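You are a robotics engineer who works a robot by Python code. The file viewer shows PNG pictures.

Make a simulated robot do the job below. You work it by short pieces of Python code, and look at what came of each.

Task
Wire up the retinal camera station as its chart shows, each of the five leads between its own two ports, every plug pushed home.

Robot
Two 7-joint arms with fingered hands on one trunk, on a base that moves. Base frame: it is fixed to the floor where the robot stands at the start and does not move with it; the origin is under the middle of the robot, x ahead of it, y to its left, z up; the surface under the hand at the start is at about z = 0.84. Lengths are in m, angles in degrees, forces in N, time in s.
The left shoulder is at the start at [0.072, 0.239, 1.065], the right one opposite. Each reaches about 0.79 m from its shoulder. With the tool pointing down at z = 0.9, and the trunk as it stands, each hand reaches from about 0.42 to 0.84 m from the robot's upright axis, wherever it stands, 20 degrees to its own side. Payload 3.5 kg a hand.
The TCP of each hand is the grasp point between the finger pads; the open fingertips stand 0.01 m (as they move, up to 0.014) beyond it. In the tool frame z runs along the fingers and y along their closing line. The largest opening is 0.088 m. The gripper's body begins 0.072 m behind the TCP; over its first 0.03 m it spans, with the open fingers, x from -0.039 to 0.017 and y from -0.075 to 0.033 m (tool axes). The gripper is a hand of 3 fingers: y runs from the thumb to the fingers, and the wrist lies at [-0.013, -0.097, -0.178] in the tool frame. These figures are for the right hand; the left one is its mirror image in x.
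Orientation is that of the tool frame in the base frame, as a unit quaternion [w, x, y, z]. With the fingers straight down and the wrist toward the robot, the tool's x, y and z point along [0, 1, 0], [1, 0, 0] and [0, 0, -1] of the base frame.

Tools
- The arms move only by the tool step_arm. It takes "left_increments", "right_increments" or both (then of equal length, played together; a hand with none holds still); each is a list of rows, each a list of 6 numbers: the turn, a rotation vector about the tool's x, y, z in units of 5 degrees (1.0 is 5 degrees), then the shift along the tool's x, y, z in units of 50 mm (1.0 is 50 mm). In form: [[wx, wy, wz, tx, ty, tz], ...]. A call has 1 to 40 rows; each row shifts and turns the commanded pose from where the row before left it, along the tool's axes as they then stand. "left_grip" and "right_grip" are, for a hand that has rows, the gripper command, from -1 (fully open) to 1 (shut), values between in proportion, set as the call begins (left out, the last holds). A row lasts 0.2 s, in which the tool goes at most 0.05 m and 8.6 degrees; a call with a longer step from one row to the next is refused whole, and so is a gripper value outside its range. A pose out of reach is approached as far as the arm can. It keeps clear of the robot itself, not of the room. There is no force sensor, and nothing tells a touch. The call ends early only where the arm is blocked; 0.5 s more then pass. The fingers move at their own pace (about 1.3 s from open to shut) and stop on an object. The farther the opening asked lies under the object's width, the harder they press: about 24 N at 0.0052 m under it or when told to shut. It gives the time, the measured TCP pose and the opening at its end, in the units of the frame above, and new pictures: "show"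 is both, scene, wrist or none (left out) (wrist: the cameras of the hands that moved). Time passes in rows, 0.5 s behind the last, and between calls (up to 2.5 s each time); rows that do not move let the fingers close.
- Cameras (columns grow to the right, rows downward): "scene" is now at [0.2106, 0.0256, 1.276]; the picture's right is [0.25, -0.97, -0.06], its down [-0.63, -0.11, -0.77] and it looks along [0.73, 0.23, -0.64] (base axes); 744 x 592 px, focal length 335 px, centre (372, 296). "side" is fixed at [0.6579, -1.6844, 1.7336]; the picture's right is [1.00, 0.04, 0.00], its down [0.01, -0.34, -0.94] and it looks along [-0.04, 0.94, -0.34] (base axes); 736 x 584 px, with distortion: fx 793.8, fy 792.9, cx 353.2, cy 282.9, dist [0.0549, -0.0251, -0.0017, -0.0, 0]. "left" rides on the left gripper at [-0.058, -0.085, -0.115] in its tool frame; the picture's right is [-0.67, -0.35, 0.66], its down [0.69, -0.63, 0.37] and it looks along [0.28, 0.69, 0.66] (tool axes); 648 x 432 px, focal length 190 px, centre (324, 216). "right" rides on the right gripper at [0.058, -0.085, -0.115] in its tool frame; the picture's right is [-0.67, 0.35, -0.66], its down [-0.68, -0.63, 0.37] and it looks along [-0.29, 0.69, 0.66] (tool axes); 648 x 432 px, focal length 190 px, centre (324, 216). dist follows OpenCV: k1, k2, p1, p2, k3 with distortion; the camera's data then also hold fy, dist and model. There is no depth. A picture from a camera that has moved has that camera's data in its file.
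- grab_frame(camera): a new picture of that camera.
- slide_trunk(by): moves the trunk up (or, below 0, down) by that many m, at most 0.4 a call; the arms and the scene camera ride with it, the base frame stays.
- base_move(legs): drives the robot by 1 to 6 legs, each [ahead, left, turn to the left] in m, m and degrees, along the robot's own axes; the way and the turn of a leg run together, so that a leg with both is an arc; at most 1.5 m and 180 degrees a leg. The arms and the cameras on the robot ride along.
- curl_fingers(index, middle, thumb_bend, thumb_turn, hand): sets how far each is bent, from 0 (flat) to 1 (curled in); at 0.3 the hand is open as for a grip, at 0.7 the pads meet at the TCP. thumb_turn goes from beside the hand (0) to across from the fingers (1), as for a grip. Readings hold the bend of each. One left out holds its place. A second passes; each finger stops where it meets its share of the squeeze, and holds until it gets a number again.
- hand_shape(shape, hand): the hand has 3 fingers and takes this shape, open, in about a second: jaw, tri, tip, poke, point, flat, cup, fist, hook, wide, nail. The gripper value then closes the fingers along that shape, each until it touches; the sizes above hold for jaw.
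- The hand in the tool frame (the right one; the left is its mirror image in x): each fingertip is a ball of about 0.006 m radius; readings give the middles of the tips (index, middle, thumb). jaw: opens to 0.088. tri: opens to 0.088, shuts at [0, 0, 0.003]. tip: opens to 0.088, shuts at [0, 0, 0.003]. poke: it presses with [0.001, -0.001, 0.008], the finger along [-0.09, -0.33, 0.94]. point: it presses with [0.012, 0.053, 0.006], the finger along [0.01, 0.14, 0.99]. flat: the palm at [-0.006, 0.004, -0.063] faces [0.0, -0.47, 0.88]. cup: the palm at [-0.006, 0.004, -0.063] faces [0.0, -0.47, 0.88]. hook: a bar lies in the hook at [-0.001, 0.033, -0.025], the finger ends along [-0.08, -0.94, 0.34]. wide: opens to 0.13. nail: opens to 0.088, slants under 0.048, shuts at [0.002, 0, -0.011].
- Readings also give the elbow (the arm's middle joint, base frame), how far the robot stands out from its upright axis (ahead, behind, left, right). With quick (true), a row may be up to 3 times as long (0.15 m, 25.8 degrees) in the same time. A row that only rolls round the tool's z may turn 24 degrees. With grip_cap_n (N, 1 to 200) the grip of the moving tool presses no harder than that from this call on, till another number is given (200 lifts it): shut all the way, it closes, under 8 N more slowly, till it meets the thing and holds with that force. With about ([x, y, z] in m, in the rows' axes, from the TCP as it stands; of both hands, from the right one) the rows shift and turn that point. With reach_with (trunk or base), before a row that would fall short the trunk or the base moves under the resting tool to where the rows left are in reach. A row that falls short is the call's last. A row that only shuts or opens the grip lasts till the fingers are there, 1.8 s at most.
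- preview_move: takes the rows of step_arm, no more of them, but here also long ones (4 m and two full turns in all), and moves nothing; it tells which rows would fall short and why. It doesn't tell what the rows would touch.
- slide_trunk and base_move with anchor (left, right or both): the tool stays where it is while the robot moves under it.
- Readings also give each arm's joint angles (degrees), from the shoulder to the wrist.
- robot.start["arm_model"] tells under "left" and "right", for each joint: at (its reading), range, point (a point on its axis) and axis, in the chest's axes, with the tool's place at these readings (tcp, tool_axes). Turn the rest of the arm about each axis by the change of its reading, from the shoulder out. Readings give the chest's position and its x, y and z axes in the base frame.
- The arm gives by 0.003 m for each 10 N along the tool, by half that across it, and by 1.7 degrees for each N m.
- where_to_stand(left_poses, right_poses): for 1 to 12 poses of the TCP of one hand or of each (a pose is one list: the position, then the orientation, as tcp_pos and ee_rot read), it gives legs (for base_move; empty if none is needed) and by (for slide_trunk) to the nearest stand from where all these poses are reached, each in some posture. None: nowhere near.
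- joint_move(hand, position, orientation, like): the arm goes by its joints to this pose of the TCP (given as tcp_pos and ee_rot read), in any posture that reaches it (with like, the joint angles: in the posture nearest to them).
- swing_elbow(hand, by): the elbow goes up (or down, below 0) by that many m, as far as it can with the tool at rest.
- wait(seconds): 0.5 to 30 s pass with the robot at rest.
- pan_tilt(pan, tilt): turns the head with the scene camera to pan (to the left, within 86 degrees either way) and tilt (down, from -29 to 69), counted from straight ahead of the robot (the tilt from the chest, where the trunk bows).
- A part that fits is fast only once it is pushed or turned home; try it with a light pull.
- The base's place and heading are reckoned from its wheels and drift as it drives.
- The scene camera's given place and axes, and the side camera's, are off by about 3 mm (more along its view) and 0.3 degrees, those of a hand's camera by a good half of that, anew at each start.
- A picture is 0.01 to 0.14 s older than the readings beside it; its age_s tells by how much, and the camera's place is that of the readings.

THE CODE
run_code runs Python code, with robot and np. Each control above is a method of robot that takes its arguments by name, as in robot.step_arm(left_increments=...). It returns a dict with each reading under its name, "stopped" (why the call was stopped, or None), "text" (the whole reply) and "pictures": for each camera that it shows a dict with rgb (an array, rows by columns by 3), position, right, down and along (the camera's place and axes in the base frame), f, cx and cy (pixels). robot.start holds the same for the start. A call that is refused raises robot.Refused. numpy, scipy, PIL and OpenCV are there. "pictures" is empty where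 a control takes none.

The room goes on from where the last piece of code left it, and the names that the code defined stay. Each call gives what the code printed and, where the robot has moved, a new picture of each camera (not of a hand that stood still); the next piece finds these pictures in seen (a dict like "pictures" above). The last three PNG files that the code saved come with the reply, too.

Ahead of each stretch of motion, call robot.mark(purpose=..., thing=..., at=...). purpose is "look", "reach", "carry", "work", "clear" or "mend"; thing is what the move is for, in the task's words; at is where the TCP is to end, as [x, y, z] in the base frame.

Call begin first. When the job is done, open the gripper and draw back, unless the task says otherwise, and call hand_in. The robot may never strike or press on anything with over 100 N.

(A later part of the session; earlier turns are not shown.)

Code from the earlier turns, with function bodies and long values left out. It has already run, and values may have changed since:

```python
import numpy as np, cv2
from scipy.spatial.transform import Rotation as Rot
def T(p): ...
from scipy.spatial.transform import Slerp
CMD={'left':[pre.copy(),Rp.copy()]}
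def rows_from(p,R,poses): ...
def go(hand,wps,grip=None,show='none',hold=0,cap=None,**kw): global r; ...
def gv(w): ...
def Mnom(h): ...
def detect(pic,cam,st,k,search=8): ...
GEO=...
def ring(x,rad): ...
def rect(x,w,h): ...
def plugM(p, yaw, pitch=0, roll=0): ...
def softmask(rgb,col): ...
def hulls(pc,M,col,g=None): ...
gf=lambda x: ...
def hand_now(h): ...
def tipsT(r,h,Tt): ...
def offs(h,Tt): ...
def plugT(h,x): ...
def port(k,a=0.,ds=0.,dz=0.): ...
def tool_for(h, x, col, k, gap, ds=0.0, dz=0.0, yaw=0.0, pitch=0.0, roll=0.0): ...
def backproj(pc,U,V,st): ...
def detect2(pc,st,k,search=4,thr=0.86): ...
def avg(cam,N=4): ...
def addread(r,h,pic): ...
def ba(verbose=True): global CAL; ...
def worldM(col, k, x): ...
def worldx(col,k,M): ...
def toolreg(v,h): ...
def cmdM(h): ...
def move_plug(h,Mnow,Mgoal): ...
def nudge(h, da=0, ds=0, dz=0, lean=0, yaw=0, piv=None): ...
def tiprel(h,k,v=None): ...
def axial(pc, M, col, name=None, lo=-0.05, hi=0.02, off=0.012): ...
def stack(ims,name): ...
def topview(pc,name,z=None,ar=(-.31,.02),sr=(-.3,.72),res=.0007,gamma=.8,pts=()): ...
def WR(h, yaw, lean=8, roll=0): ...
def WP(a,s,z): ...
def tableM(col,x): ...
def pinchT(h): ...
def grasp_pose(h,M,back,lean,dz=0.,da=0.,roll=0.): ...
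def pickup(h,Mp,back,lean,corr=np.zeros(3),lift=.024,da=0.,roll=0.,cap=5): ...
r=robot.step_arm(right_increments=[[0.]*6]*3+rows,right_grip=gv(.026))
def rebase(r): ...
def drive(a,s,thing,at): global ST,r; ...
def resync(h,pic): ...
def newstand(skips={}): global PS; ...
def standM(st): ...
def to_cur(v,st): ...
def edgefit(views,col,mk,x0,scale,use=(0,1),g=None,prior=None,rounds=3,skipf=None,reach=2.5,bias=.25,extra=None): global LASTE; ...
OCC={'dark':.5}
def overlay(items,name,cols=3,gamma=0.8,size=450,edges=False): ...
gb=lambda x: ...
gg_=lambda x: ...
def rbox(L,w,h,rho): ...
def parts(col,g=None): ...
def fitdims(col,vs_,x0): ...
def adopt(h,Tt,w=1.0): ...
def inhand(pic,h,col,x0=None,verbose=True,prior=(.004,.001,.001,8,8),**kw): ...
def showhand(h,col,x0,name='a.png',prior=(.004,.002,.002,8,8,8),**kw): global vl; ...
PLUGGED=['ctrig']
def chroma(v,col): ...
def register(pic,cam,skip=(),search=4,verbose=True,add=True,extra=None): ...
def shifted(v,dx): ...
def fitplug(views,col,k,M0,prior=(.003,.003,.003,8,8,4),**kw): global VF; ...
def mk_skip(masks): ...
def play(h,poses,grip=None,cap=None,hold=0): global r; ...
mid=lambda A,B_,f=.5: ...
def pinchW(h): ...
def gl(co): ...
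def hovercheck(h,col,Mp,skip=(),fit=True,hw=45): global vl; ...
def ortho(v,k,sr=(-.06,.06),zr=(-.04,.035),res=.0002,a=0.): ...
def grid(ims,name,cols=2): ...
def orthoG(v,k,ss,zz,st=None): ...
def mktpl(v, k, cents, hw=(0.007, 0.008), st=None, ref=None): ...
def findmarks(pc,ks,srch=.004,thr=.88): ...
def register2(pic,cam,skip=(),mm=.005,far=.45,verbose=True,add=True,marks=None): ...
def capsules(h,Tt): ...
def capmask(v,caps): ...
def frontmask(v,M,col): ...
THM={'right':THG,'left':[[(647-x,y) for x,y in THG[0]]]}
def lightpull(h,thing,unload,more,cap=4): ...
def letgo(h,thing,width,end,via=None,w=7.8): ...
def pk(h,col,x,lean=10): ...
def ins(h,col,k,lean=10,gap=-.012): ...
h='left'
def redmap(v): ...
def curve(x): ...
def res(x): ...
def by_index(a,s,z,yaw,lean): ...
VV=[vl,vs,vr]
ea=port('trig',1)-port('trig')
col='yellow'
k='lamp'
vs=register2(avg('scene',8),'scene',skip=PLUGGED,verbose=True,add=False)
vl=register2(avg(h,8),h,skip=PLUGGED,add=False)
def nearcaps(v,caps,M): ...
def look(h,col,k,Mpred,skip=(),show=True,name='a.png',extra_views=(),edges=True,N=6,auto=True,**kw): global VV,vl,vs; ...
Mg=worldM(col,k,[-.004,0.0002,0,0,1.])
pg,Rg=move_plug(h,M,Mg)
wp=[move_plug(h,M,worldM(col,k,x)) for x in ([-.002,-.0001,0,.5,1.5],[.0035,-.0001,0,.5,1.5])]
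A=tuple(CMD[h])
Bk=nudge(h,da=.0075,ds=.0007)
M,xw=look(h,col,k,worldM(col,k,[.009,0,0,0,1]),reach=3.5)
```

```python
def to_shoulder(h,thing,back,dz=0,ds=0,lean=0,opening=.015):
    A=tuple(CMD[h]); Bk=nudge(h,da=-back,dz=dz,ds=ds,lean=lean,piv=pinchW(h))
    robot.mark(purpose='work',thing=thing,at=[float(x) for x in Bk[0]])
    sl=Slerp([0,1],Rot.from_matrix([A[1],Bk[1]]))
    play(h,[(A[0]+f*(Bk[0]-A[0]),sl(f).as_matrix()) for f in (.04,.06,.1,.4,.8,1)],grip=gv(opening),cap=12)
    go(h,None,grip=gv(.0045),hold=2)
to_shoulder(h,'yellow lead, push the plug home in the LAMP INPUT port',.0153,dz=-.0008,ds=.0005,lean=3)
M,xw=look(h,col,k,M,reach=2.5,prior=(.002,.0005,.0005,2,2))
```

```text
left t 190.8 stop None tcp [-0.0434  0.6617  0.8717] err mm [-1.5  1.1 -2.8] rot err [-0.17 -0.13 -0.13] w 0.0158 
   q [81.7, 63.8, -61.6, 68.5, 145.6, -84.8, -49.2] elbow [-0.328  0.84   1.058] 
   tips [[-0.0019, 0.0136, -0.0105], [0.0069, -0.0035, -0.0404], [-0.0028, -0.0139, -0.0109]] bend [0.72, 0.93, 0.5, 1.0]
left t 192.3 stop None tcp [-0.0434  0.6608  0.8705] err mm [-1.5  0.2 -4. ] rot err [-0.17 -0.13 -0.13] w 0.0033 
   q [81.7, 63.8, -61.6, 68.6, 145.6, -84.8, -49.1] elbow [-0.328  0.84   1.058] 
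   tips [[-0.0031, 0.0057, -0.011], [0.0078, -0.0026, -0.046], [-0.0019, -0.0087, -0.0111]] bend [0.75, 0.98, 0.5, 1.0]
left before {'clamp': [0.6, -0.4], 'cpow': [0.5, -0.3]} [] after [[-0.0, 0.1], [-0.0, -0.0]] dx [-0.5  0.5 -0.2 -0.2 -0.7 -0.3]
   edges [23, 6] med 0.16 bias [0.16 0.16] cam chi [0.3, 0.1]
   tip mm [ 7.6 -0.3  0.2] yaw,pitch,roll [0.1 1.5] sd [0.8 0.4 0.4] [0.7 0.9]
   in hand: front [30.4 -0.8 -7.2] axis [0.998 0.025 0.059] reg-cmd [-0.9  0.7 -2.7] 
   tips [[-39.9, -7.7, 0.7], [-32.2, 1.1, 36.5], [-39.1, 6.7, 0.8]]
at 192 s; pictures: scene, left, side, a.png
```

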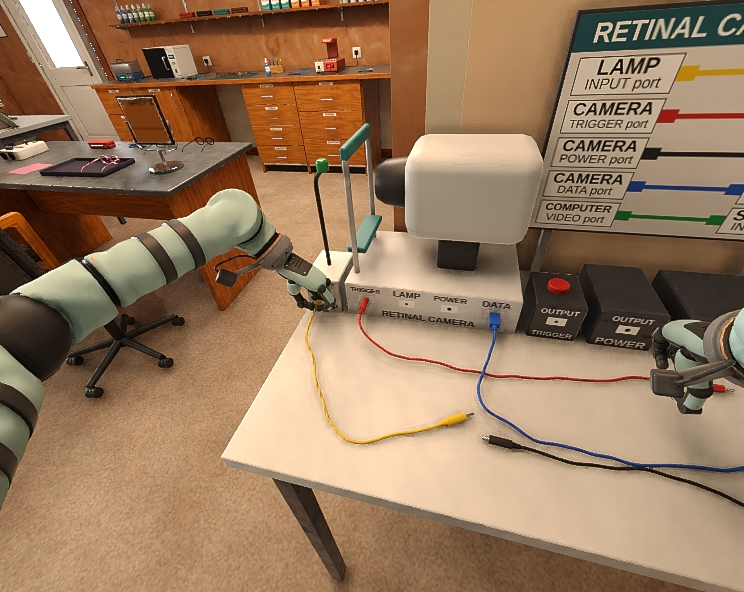

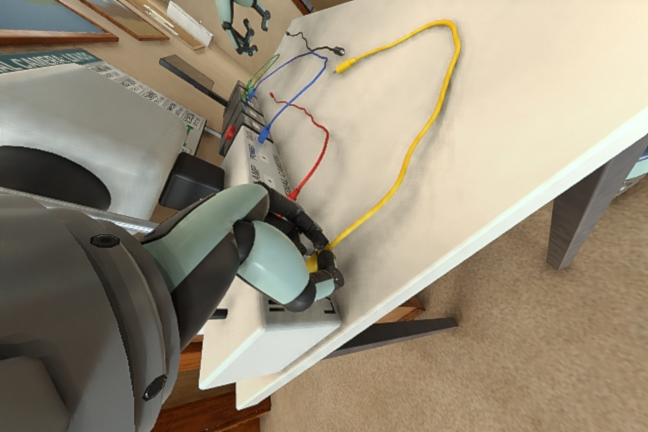

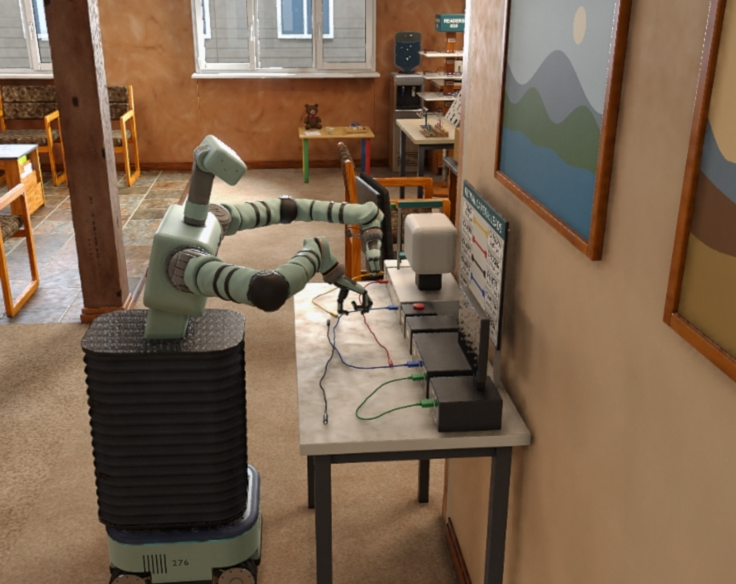

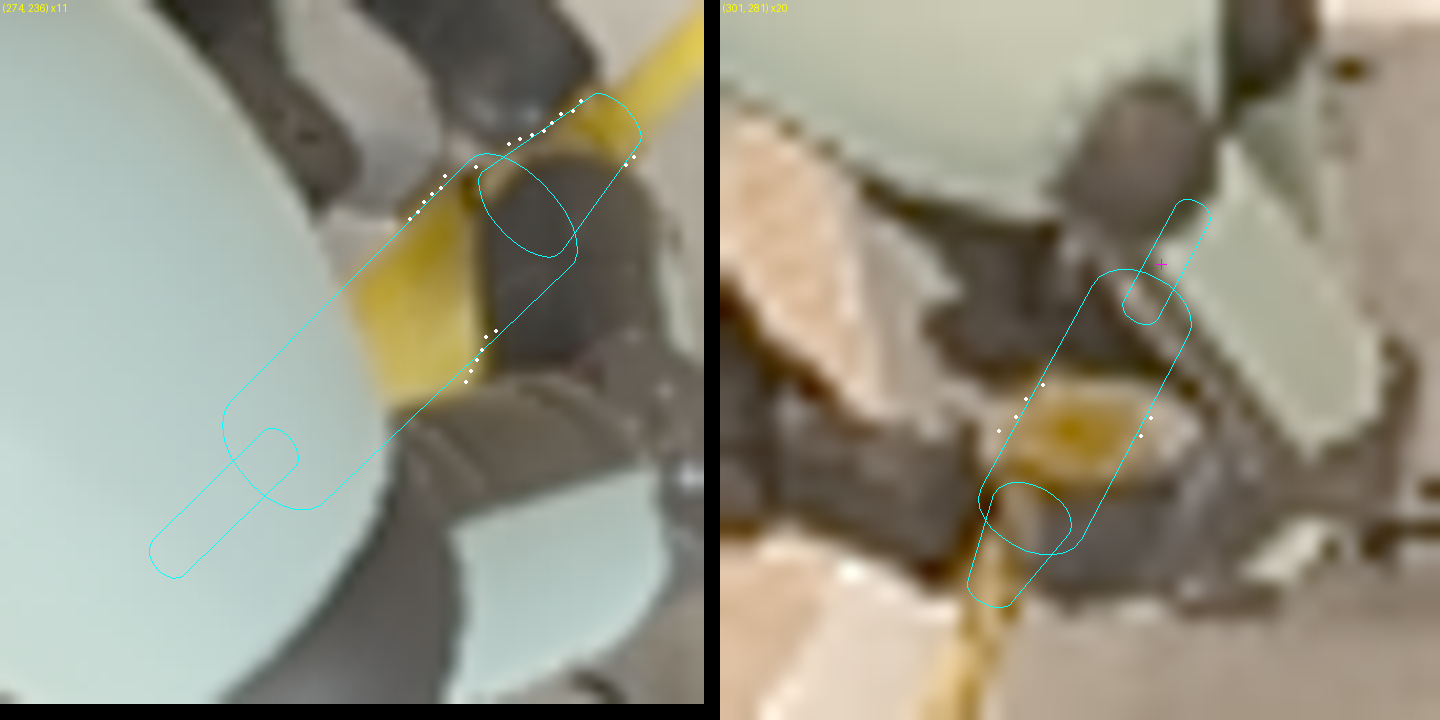

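```python
A=tuple(CMD[h]); Fw=nudge(h,da=.011,dz=-.0003)
robot.mark(purpose='work',thing='yellow lead, push the plug home in the LAMP INPUT port',at=[float(x) for x in Fw[0]])
play(h,[mid(A,Fw,f) for f in (.2,.45,.7,.9,1)])
M,xw=look(h,col,k,worldM(col,k,[.013,0,0,0,0]),reach=3,prior=(.003,.0005,.0005,2,2))
stack([axial(vl,worldM(col,k,[.014,0,0,0,0]),col),axial(vs,worldM(col,k,[.014,0,0,0,0]),col)],'b.png')
```

```text
left t 193.8 stop None tcp [-0.0343  0.6598  0.8714] err mm [-3.4 -0.9 -2.8] rot err [-0.18 -0.13 -0.02] w 0.0047 
   q [82.6, 61.5, -61.6, 64.4, 146.0, -86.6, -49.9] elbow [-0.324  0.83   1.056] 
   tips [[-0.0031, 0.0057, -0.011], [0.0076, -0.0026, -0.0409], [-0.0036, -0.0108, -0.0111]] bend [0.75, 0.94, 0.5, 1.0]
left before {'clamp': [-0.1, -0.8], 'cpow': [-0.1, -0.6]} [] after [[0.0, 0.1], [-0.0, -0.0]] dx [ 0.1  0.8  0.1 -0.6  0.  -0.2]
   edges [34, 4] med 0.22 bias [ 0.16 -0.05] cam chi [0.9, 0.1]
   tip mm [13.5  0.2 -0.3] yaw,pitch,roll [0.2 0.4] sd [0.8 0.4 0.4] [0.8 1. ]
   in hand: front [28.5 -2.1 -6.5] axis [0.996 0.025 0.081] reg-cmd [-4.1 -0.  -1.7] 
   tips [[-32.1, -8.5, 1.4], [-24.3, 0.2, 32.1], [-33.1, 8.0, 1.4]]
at 194 s; pictures: scene, left, side, a.png, b.png
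```

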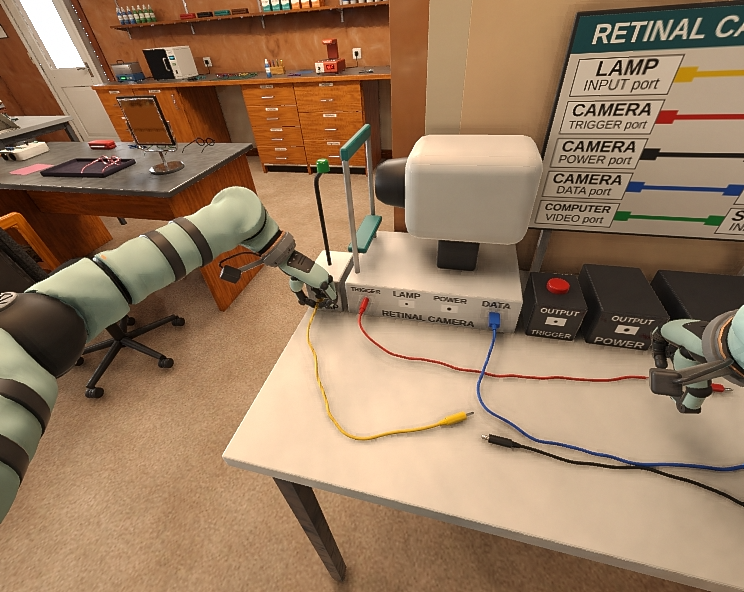

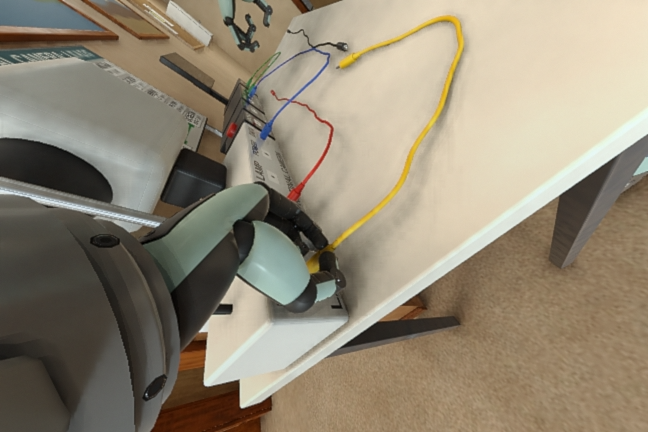

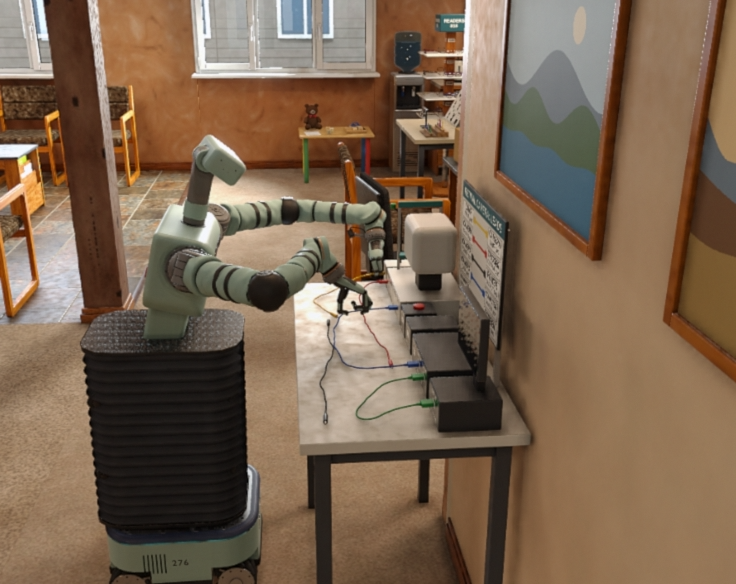

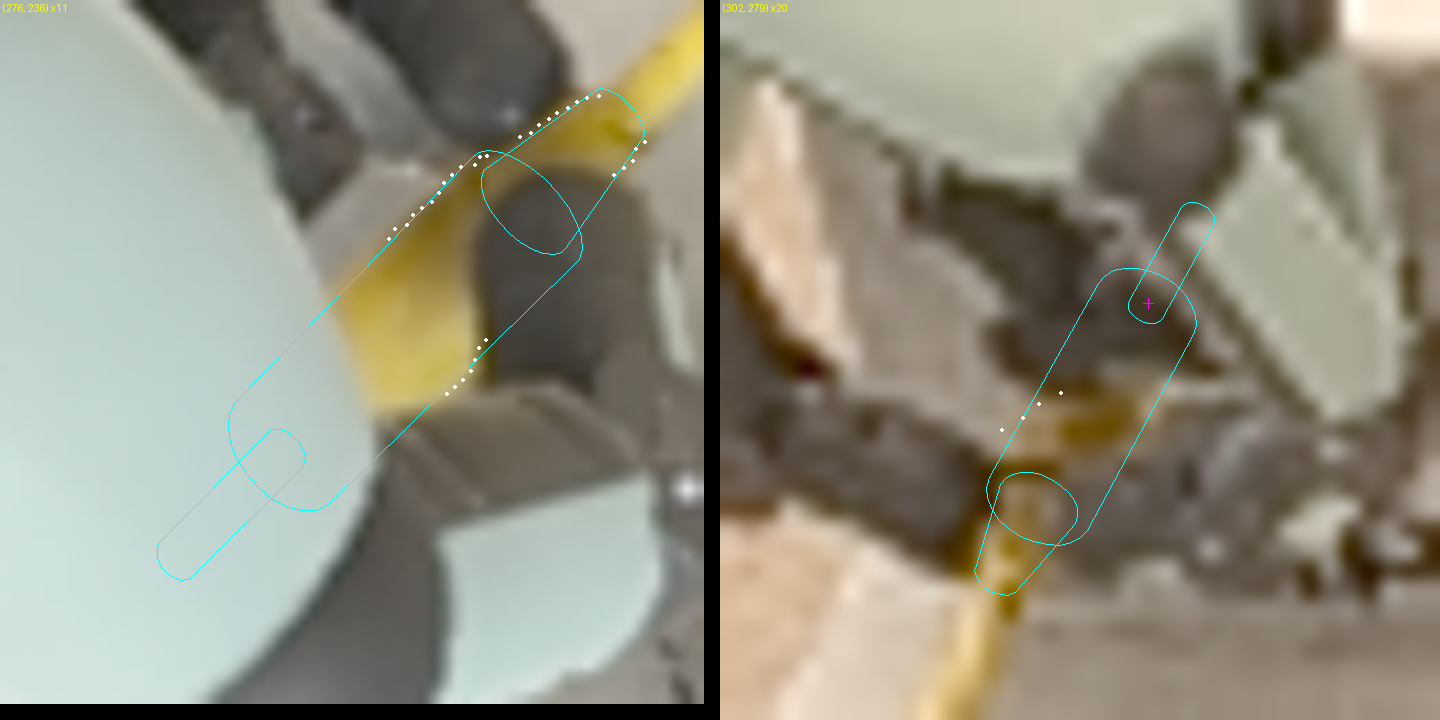

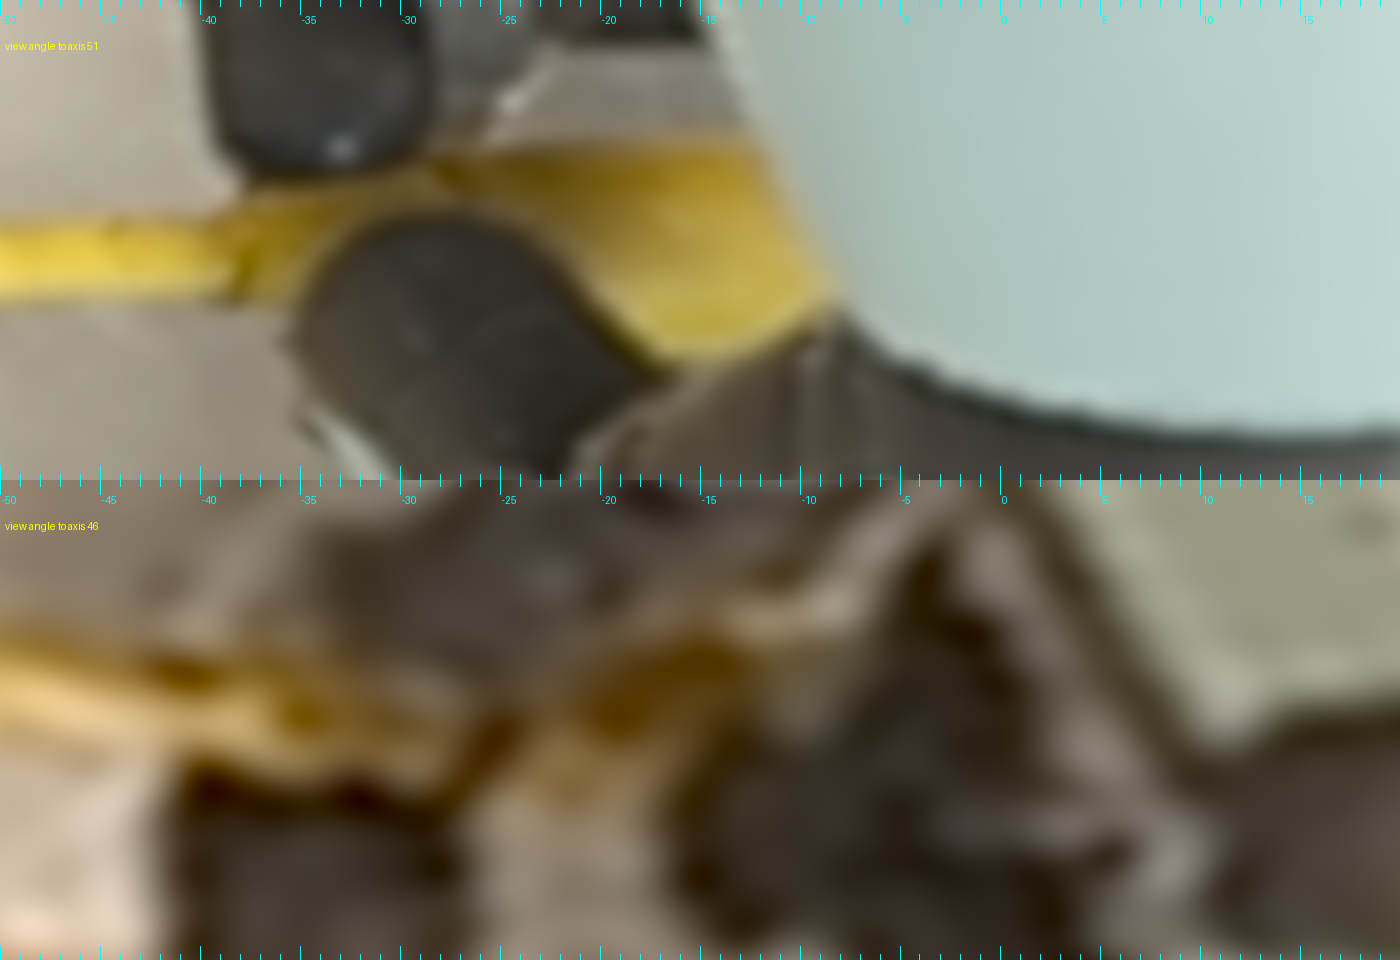

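```python
im0=axial(vl,worldM(col,k,[.014,0,0,0,0]),col,off=.008)
go(h,[nudge(h,da=.0022,dz=-.0003)],N=2)
M,xw=look(h,col,k,worldM(col,k,[.0135,0,0,0,0]),reach=3,prior=(.003,.0005,.0005,2,2),show=False)
stack([im0,axial(vl,worldM(col,k,[.014,0,0,0,0]),col,off=.008)],'b.png')
```

```text
left t 194.7 stop None tcp [-0.0341  0.6594  0.8715] err mm [-5.4 -1.3 -2.4] rot err [-0.18 -0.13 -0.02] w 0.0045 
   q [82.7, 61.3, -61.6, 64.0, 145.9, -86.7, -50.0] elbow [-0.321  0.826  1.055] 
   tips [[-0.0031, 0.0057, -0.011], [0.0072, -0.003, -0.0416], [-0.0033, -0.0108, -0.0119]] bend [0.75, 0.95, 0.5, 1.0]
left before {'clamp': [0.1, -0.7], 'cpow': [0.1, -0.5]} [] after [[0.0, 0.1], [-0.0, -0.0]] dx [-0.1  0.7  0.  -0.5 -0.1 -0.2]
   edges [35, 5] med 0.18 bias [0.23 0.05] cam chi [0.7, 0.1]
   tip mm [13.4  0.1 -0.2] yaw,pitch,roll [0.  0.1] sd [0.8 0.4 0.4] [0.8 0.9]
   in hand: front [28.2 -2.3 -6.4] axis [0.996 0.028 0.085] reg-cmd [-6.2 -0.3 -1.2] 
   tips [[-31.9, -8.8, 1.7], [-24.6, 0.3, 33.0], [-32.7, 7.7, 2.4]]
at 195 s; pictures: scene, side, b.png
```

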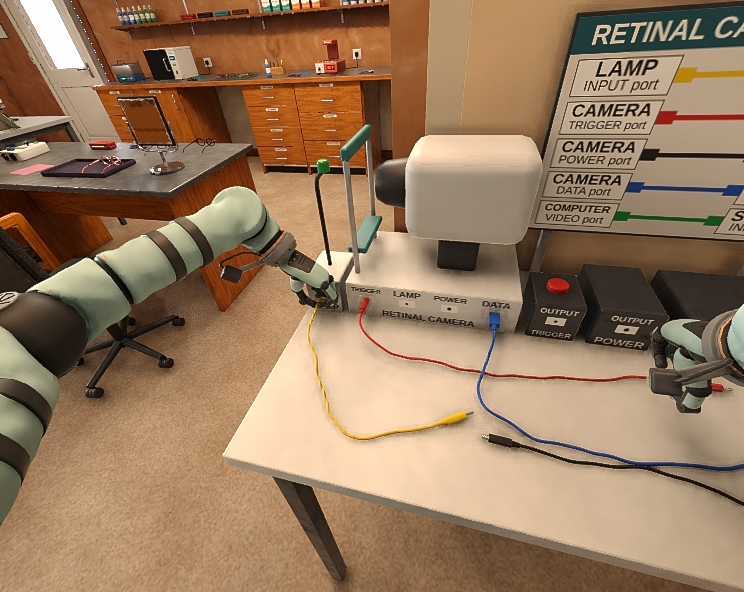

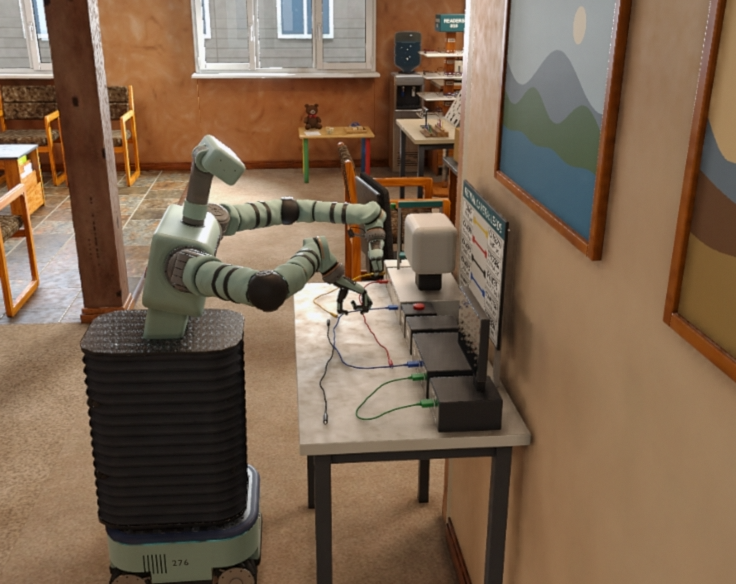

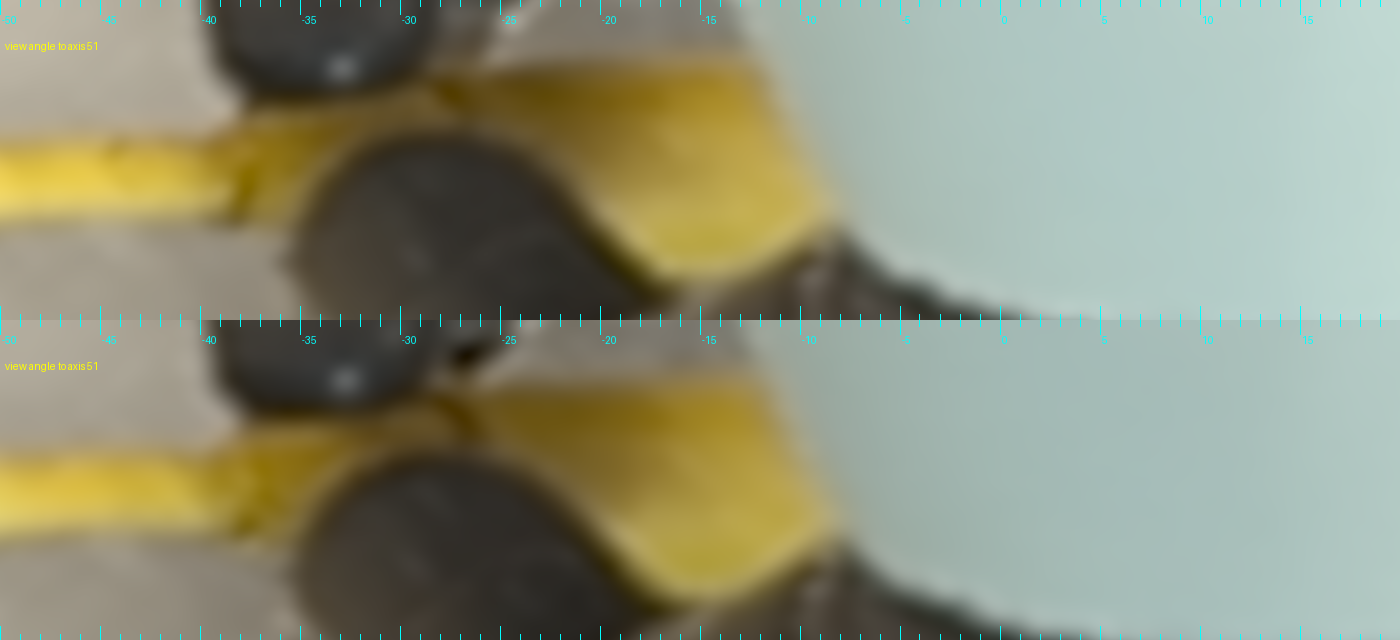

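```python
A=tuple(CMD[h]); Bk=nudge(h,da=-.009)
robot.mark(purpose='work',thing='yellow lead, light pull on the plug in the LAMP INPUT port',at=[float(x) for x in Bk[0]])
play(h,[mid(A,Bk,f) for f in (.3,.52,.52,.75,1)],grip=1,cap=4)
letgo(h,'yellow lead',.0215,(WP(-.12,.675,.93),WR('left',90,8)))
PLUGGED.append('lamp')
VS={c:register2(avg(c,6),c,skip=PLUGGED,verbose=False) for c in ('left','right','scene')}
its=[]
for cc,kk,vv in (('yellow','lamp',('left','scene')),('red','ctrig',('left','scene')),('blue','cdata',('right','scene'))):
    Mb,_=fitplug([VS[c] for c in vv],cc,kk,worldM(cc,kk,[GEO[cc]['pin']-.0005,0,0,0,0,0]),prior=(.003,.0004,.0004,2,2,2),rounds=4)
    its+=[(v,Mb,cc,28) for v in VF]
overlay(its,'b.png',size=400,gamma=.55,cols=4)
topview(VS['scene'],'a.png',sr=(0,.75),ar=(-.31,.03),res=.0005)
```

```text
left t 196.1 stop None tcp [-0.0369  0.6591  0.872 ] err mm [ 0.8 -1.5 -1.9] rot err [-0.28 -0.14 -0.14] w 0.003 
   q [82.2, 62.6, -61.3, 66.5, 145.6, -85.7, -49.2] elbow [-0.325  0.836  1.055] 
   tips [[-0.0031, 0.0057, -0.011], [0.0065, -0.0025, -0.0458], [-0.0029, -0.0102, -0.0127]] bend [0.75, 0.98, 0.5, 1.0]
left t 201.0 stop None tcp [-0.1277  0.6695  0.9285] err mm [-0.8 -0.5 -1.5] rot err [-0.26 -0.13 -0.3 ] w 0.0213 
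   q [95.5, 84.9, -75.1, 123.9, 87.6, -86.6, 91.0] elbow [-0.397  0.891  1.138] 
   tips [[-0.0021, 0.0155, -0.0104], [0.0078, -0.0032, -0.0409], [-0.0017, -0.0169, -0.0115]] bend [0.71, 0.93, 0.5, 1.0]
   edges [36, 24] med 0.08 bias [0.09 0.01] cam chi [1.0, 0.0]
   tip mm [11.8  0.8  0.3] yaw,pitch,roll [1.7 0.9] sd [0.9 0.3 0.4] [0.7 1.4]
   edges [40, 24] med 0.08 bias [0.2  0.03] cam chi [0.1, 0.3]
   tip mm [11.8  0.3  0.1] yaw,pitch,roll [ 0.4 -0.6] sd [0.6 0.2 0.3] [0.3 0.9]
   edges [87, 58] med 0.11 bias [0.21 0.09] cam chi [0.5, 0.4]
   tip mm [ 9.7  0.  -0.1] yaw,pitch,roll [-0.8 -0.6 -0.3] sd [0.3 0.2 0.2] [0.3 0.4 0.8]
at 201 s; pictures: scene, left, side, b.png, a.png
```

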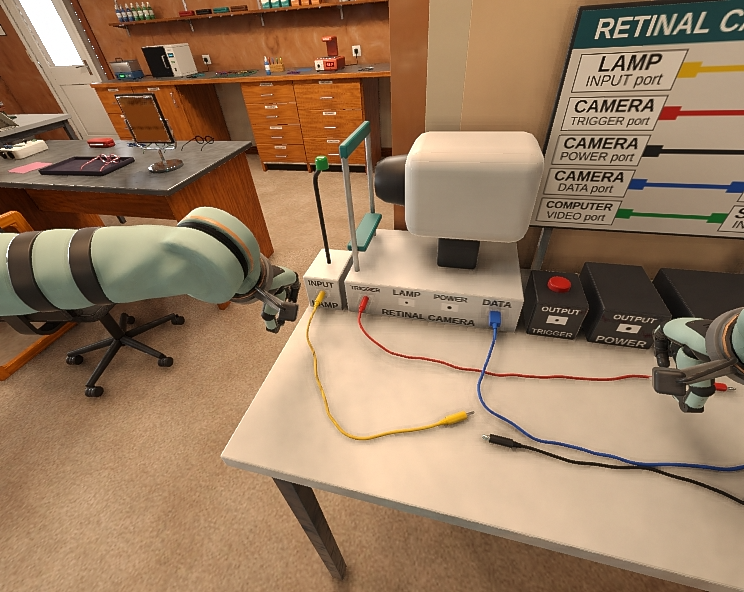

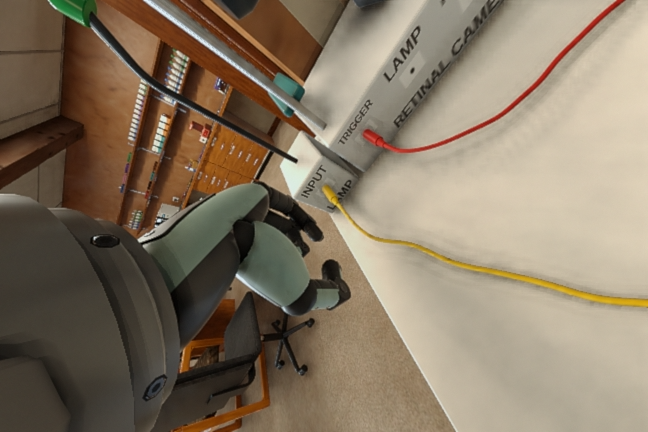

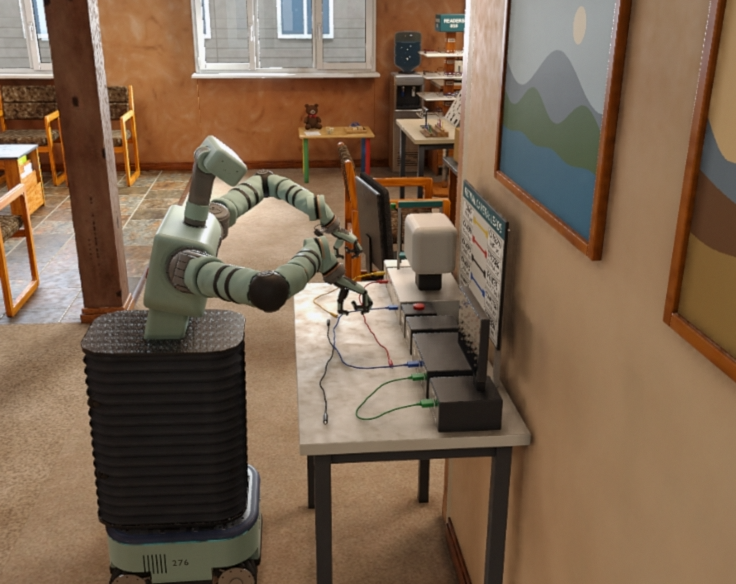

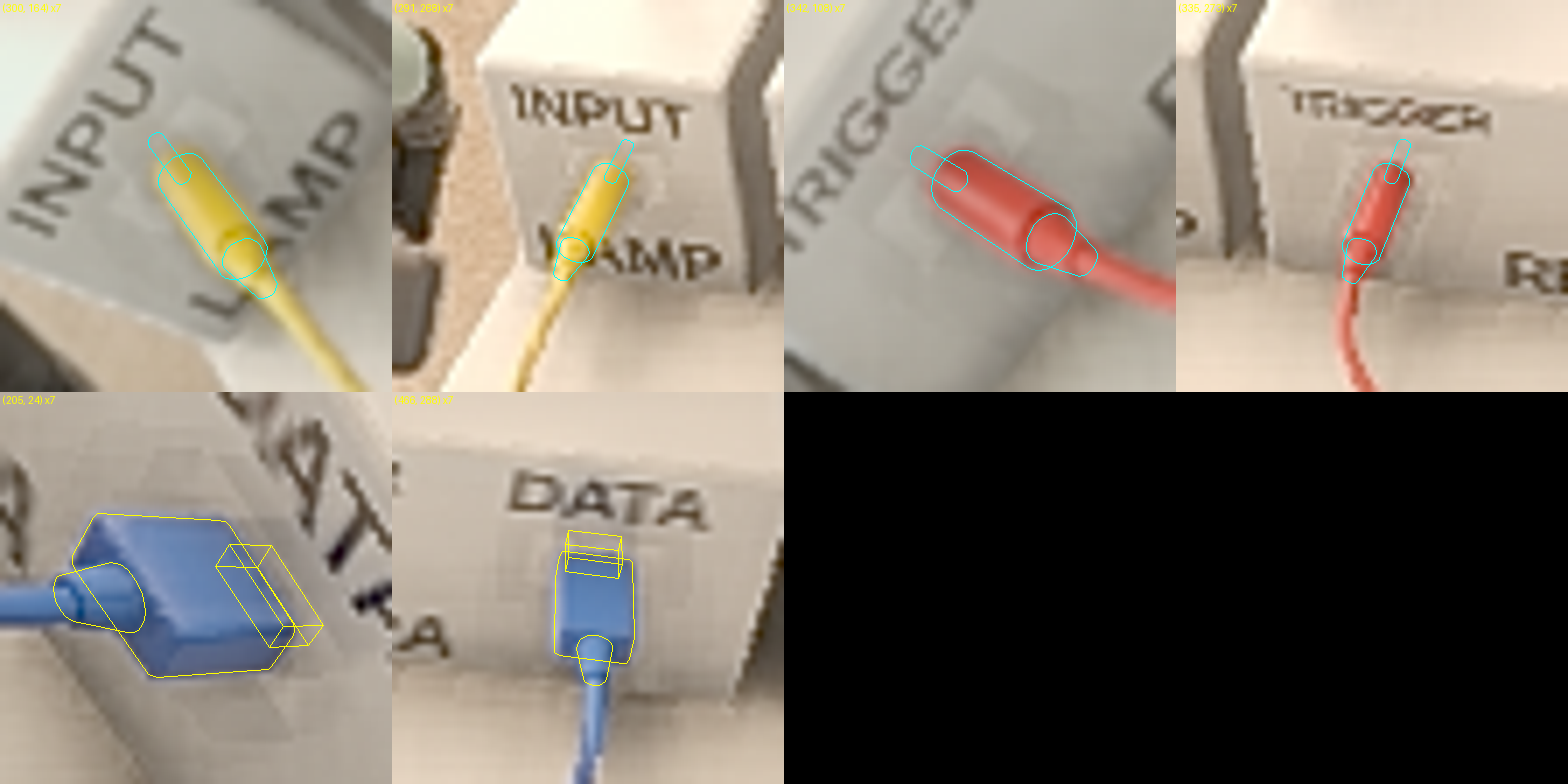

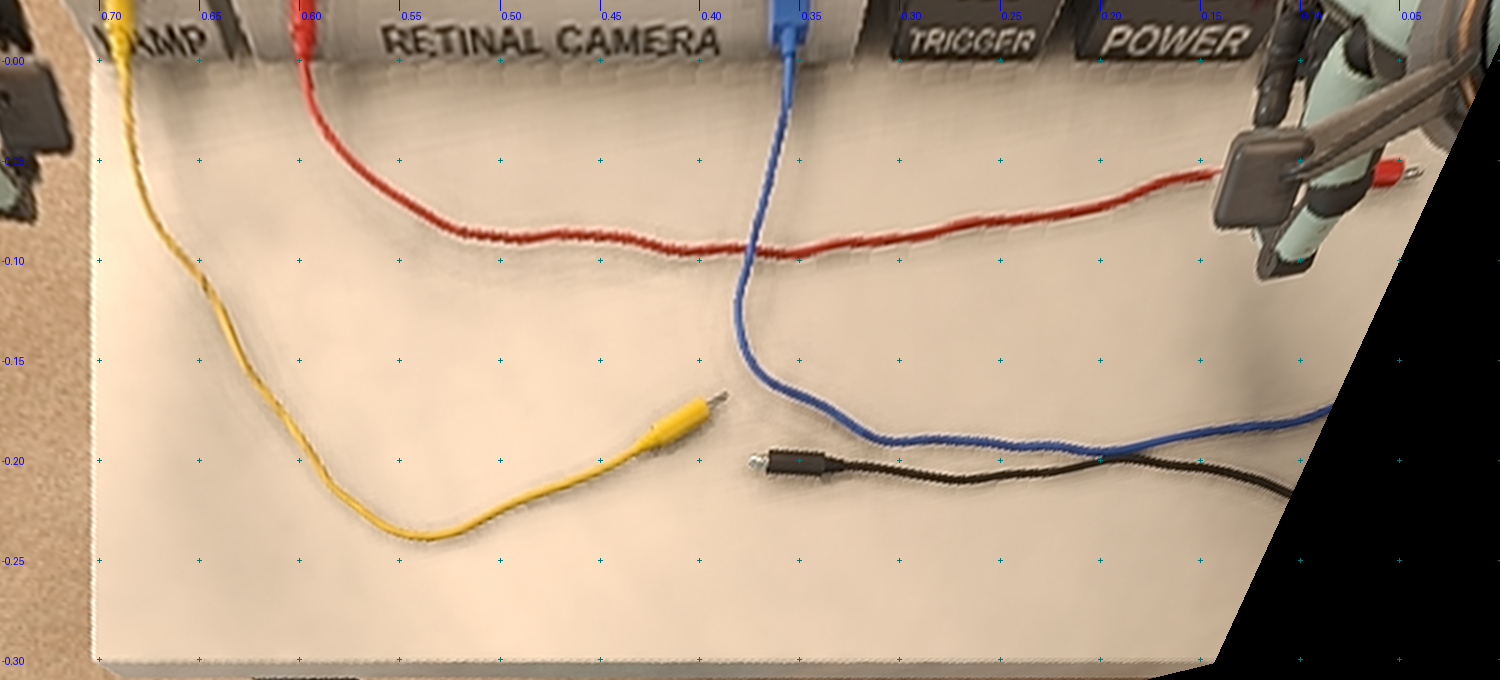

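```python
h='right'; col='yellow'; k='clamp'; BACK=.0215; LEAN=11
OCC['dark']=.4
xyr=edgefit([VS['scene']],'yellow',lambda x,i:tableM('yellow',x),[-.173,.398,-58],[.001,.001,1],rounds=6,reach=3)
OCC['dark']=.1
Mp=tableM(col,xyr); p,R=grasp_pose(h,Mp,BACK,LEAN)
overlay([(VS['scene'],Mp,col,25)],'b.png')
resync(h,avg(h,1)); adopt(h,toolreg(VS['right'],h),.7)
pg,Rg=tool_for(h,[BACK,-.001,-.009,0,-7],col,k,-.010)
print(robot.preview_move(right_increments=rows_from(CMD[h][0],CMD[h][1],[(p+[0,0,.06],R),(p,R),(p+[0,0,.05],R),(pg-ea*.05,Rg),(pg,Rg)]))['text'])
robot.mark(purpose='reach',thing='yellow lead, plug for the camera LAMP port',at=[float(x) for x in p])
p0,R0=CMD[h]; w1=p0+.88*(p-p0); w1[2]=.905
go(h,[(w1,R),(p+[0,0,.018],R)],v=.035,grip=gv(.0205),cap=5)
Tt=hovercheck(h,col,Mp)
```

```text
edges [43] med 0.1 x [-0.1751, 0.3987, -59.395] sd [0.0002, 0.0003, 0.3827] bias [-0.13]
every row is in reach
right fingertips at the last pose, as now bent (base frame): [[0.645, 0.615, 0.884], [0.653, 0.592, 0.914], [0.65, 0.573, 0.884]]
right t 203.3 stop None tcp [-0.1889  0.4087  0.8551] err mm [ 0.3 -0.   1. ] rot err [ 0.11 -0.29 -0.22] w 0.0212 
   q [89.0, 39.1, -71.1, 121.3, 77.1, -105.7, 98.9] elbow [-0.267  0.091  1.032] 
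   tips [[0.0019, 0.0165, -0.0113], [-0.0076, -0.0027, -0.039], [0.0011, -0.0164, -0.0113]] bend [0.71, 0.93, 0.5, 1.0]
right before {'clamp': [0.1, 0.2], 'pow': [0.1, 1.1]} ['lamp[18, 21] ncc 0.97 d [-0.4, 0.1]', 'lamp[-16, 21] ncc 0.97 d [-0.3, 0.1]', 'lamp[19, -29] ncc 0.95 d [-0.2, 0.4]', 'lamp[-17, -29] ncc 0.95 d [-0.2, 0.1]', 'clamp[15, 20] ncc 0.90 d [-0.5, -0.0]', 'clamp[-14, 20] ncc 0.97 d [-0.5, -0.0]', 'clamp[35, -29] ncc 0.92 d [-0.4, 0.2]', 'clamp[-18, -29] ncc 0.96 d [-0.3, 0.1]', 'trig[21, -29] ncc 0.96 d [-0.9, -0.5]', 'trig[-20, -29] ncc 0.95 d [-1.1, -0.5]', 'pow[23, -29] ncc 0.97 d [-1.6, -0.6]', 'pow[-23, -29] ncc 0.96 d [-1.6, -0.5]'] after [[-0.1, 0.0], [-0.1, -0.1], [0.1, -0.1], [0.0, -0.0], [-0.1, 0.1], [0.0, 0.1], [0.0, -0.1], [0.0, -0.1], [-0.1, 0.0], [-0.1, 0.1], [0.1, 0.1], [0.1, 0.0], [0.1, -0.1], [0.0, 0.0]] dx [ 0.3 -0.1  0.6  1.1 -0.2 -1.6]
tips in plug frame mm [[-20.2, 16.9, 19.7], [-19.2, -16.0, 19.9]] reg-cmd [ 0.7 -1.3  0.4]
at 203 s; pictures: scene, right, side, b.png, a.png
```

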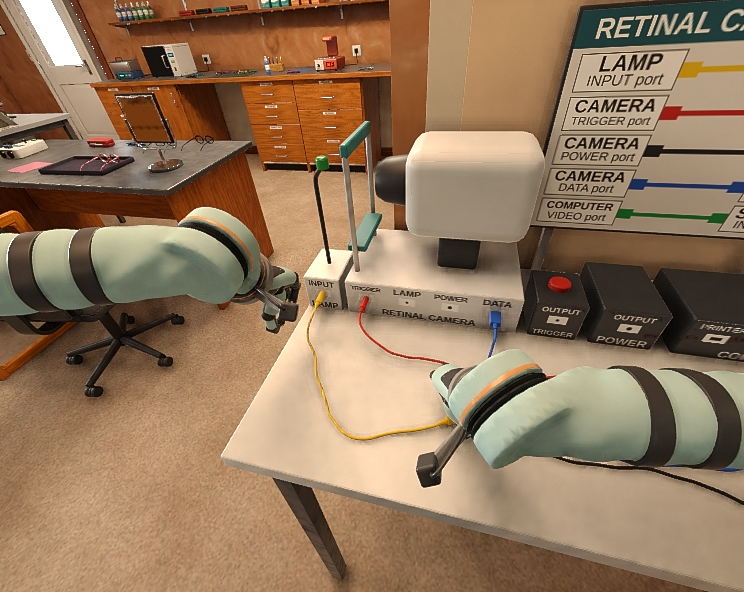

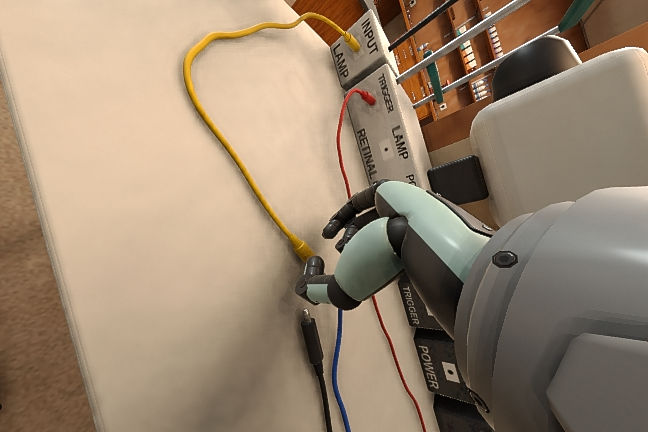

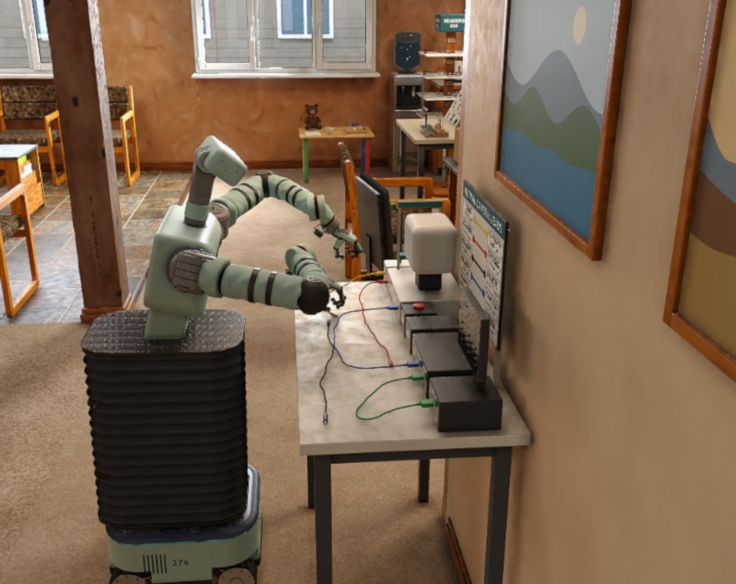

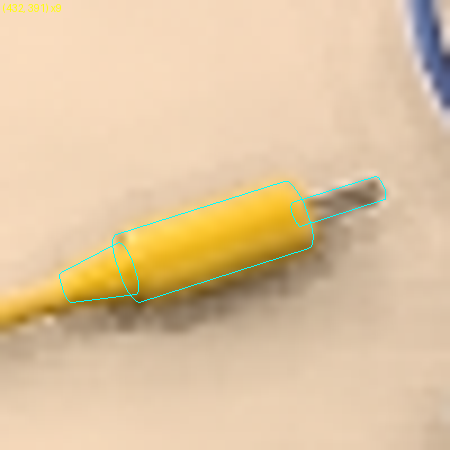

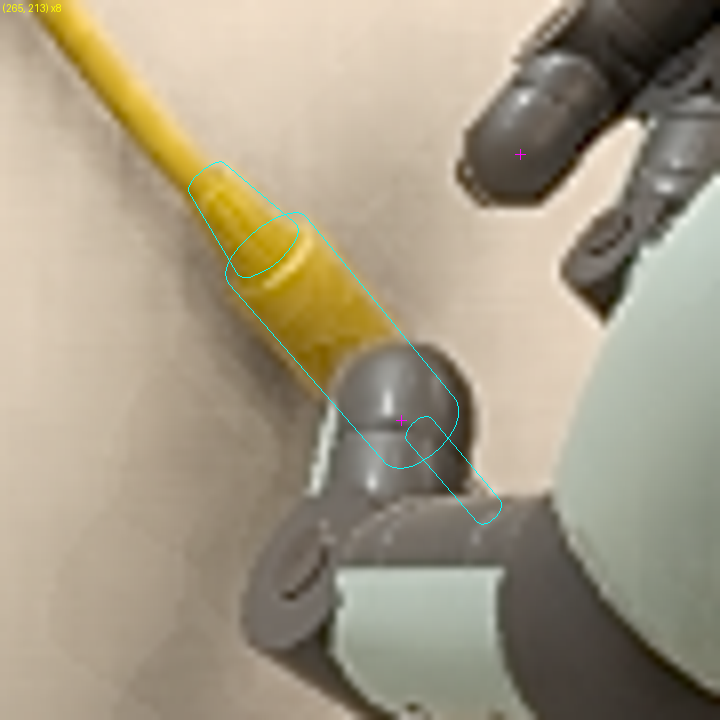

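```python
adopt(h,Tt,.7)
pickup(h,Mp,BACK-.0006,LEAN,lift=.024,corr=-.0005*Mp[:3,1])
xh=showhand(h,col,[BACK,-.0015,-.009,0,-LEAN],rounds=4,reach=3.5,skipf=mk_skip({0:THM[h]}),prior=(.004,.001,.003,8,8))
```

```text
right t 204.4 stop None tcp [-0.1906  0.4095  0.8369] err mm [-1.3  1.6  0.8] rot err [ 0.11 -0.29 -0.22] w 0.0212 
   q [86.9, 38.2, -72.5, 120.9, 73.8, -104.9, 99.1] elbow [-0.267  0.089  1.016] 
   tips [[0.0019, 0.0165, -0.0113], [-0.0076, -0.0027, -0.039], [0.0011, -0.0164, -0.0113]] bend [0.71, 0.93, 0.5, 1.0]
right t 205.9 stop None tcp [-0.1907  0.4094  0.8369] err mm [-1.4  1.5  0.8] rot err [ 0.06 -0.14 -0.21] w 0.0068 
   q [86.9, 38.2, -72.5, 120.9, 73.9, -104.9, 99.1] elbow [-0.267  0.089  1.016] 
   tips [[0.0035, 0.0065, -0.0102], [-0.0075, -0.0031, -0.043], [0.0022, -0.012, -0.012]] bend [0.75, 0.96, 0.5, 1.0]
right t 206.9 stop None tcp [-0.192   0.4073  0.8591] err mm [-2.7 -0.7 -1. ] rot err [ 0.16 -0.19 -0.22] w 0.0048 
   q [88.7, 38.8, -69.9, 121.6, 78.2, -107.2, 99.3] elbow [-0.264  0.093  1.03 ] 
   tips [[0.0033, 0.0067, -0.0097], [-0.0069, -0.0023, -0.0477], [0.0022, -0.012, -0.012]] bend [0.74, 0.99, 0.5, 1.0]
edges [49] med 0.14 x [0.0227, -0.002, -0.0086, 0.0089, -9.8208] sd [0.0007, 0.0009, 0.001, 3.8359, 4.3895] bias [0.25]
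at 207 s; pictures: scene, right, side, a.png
```

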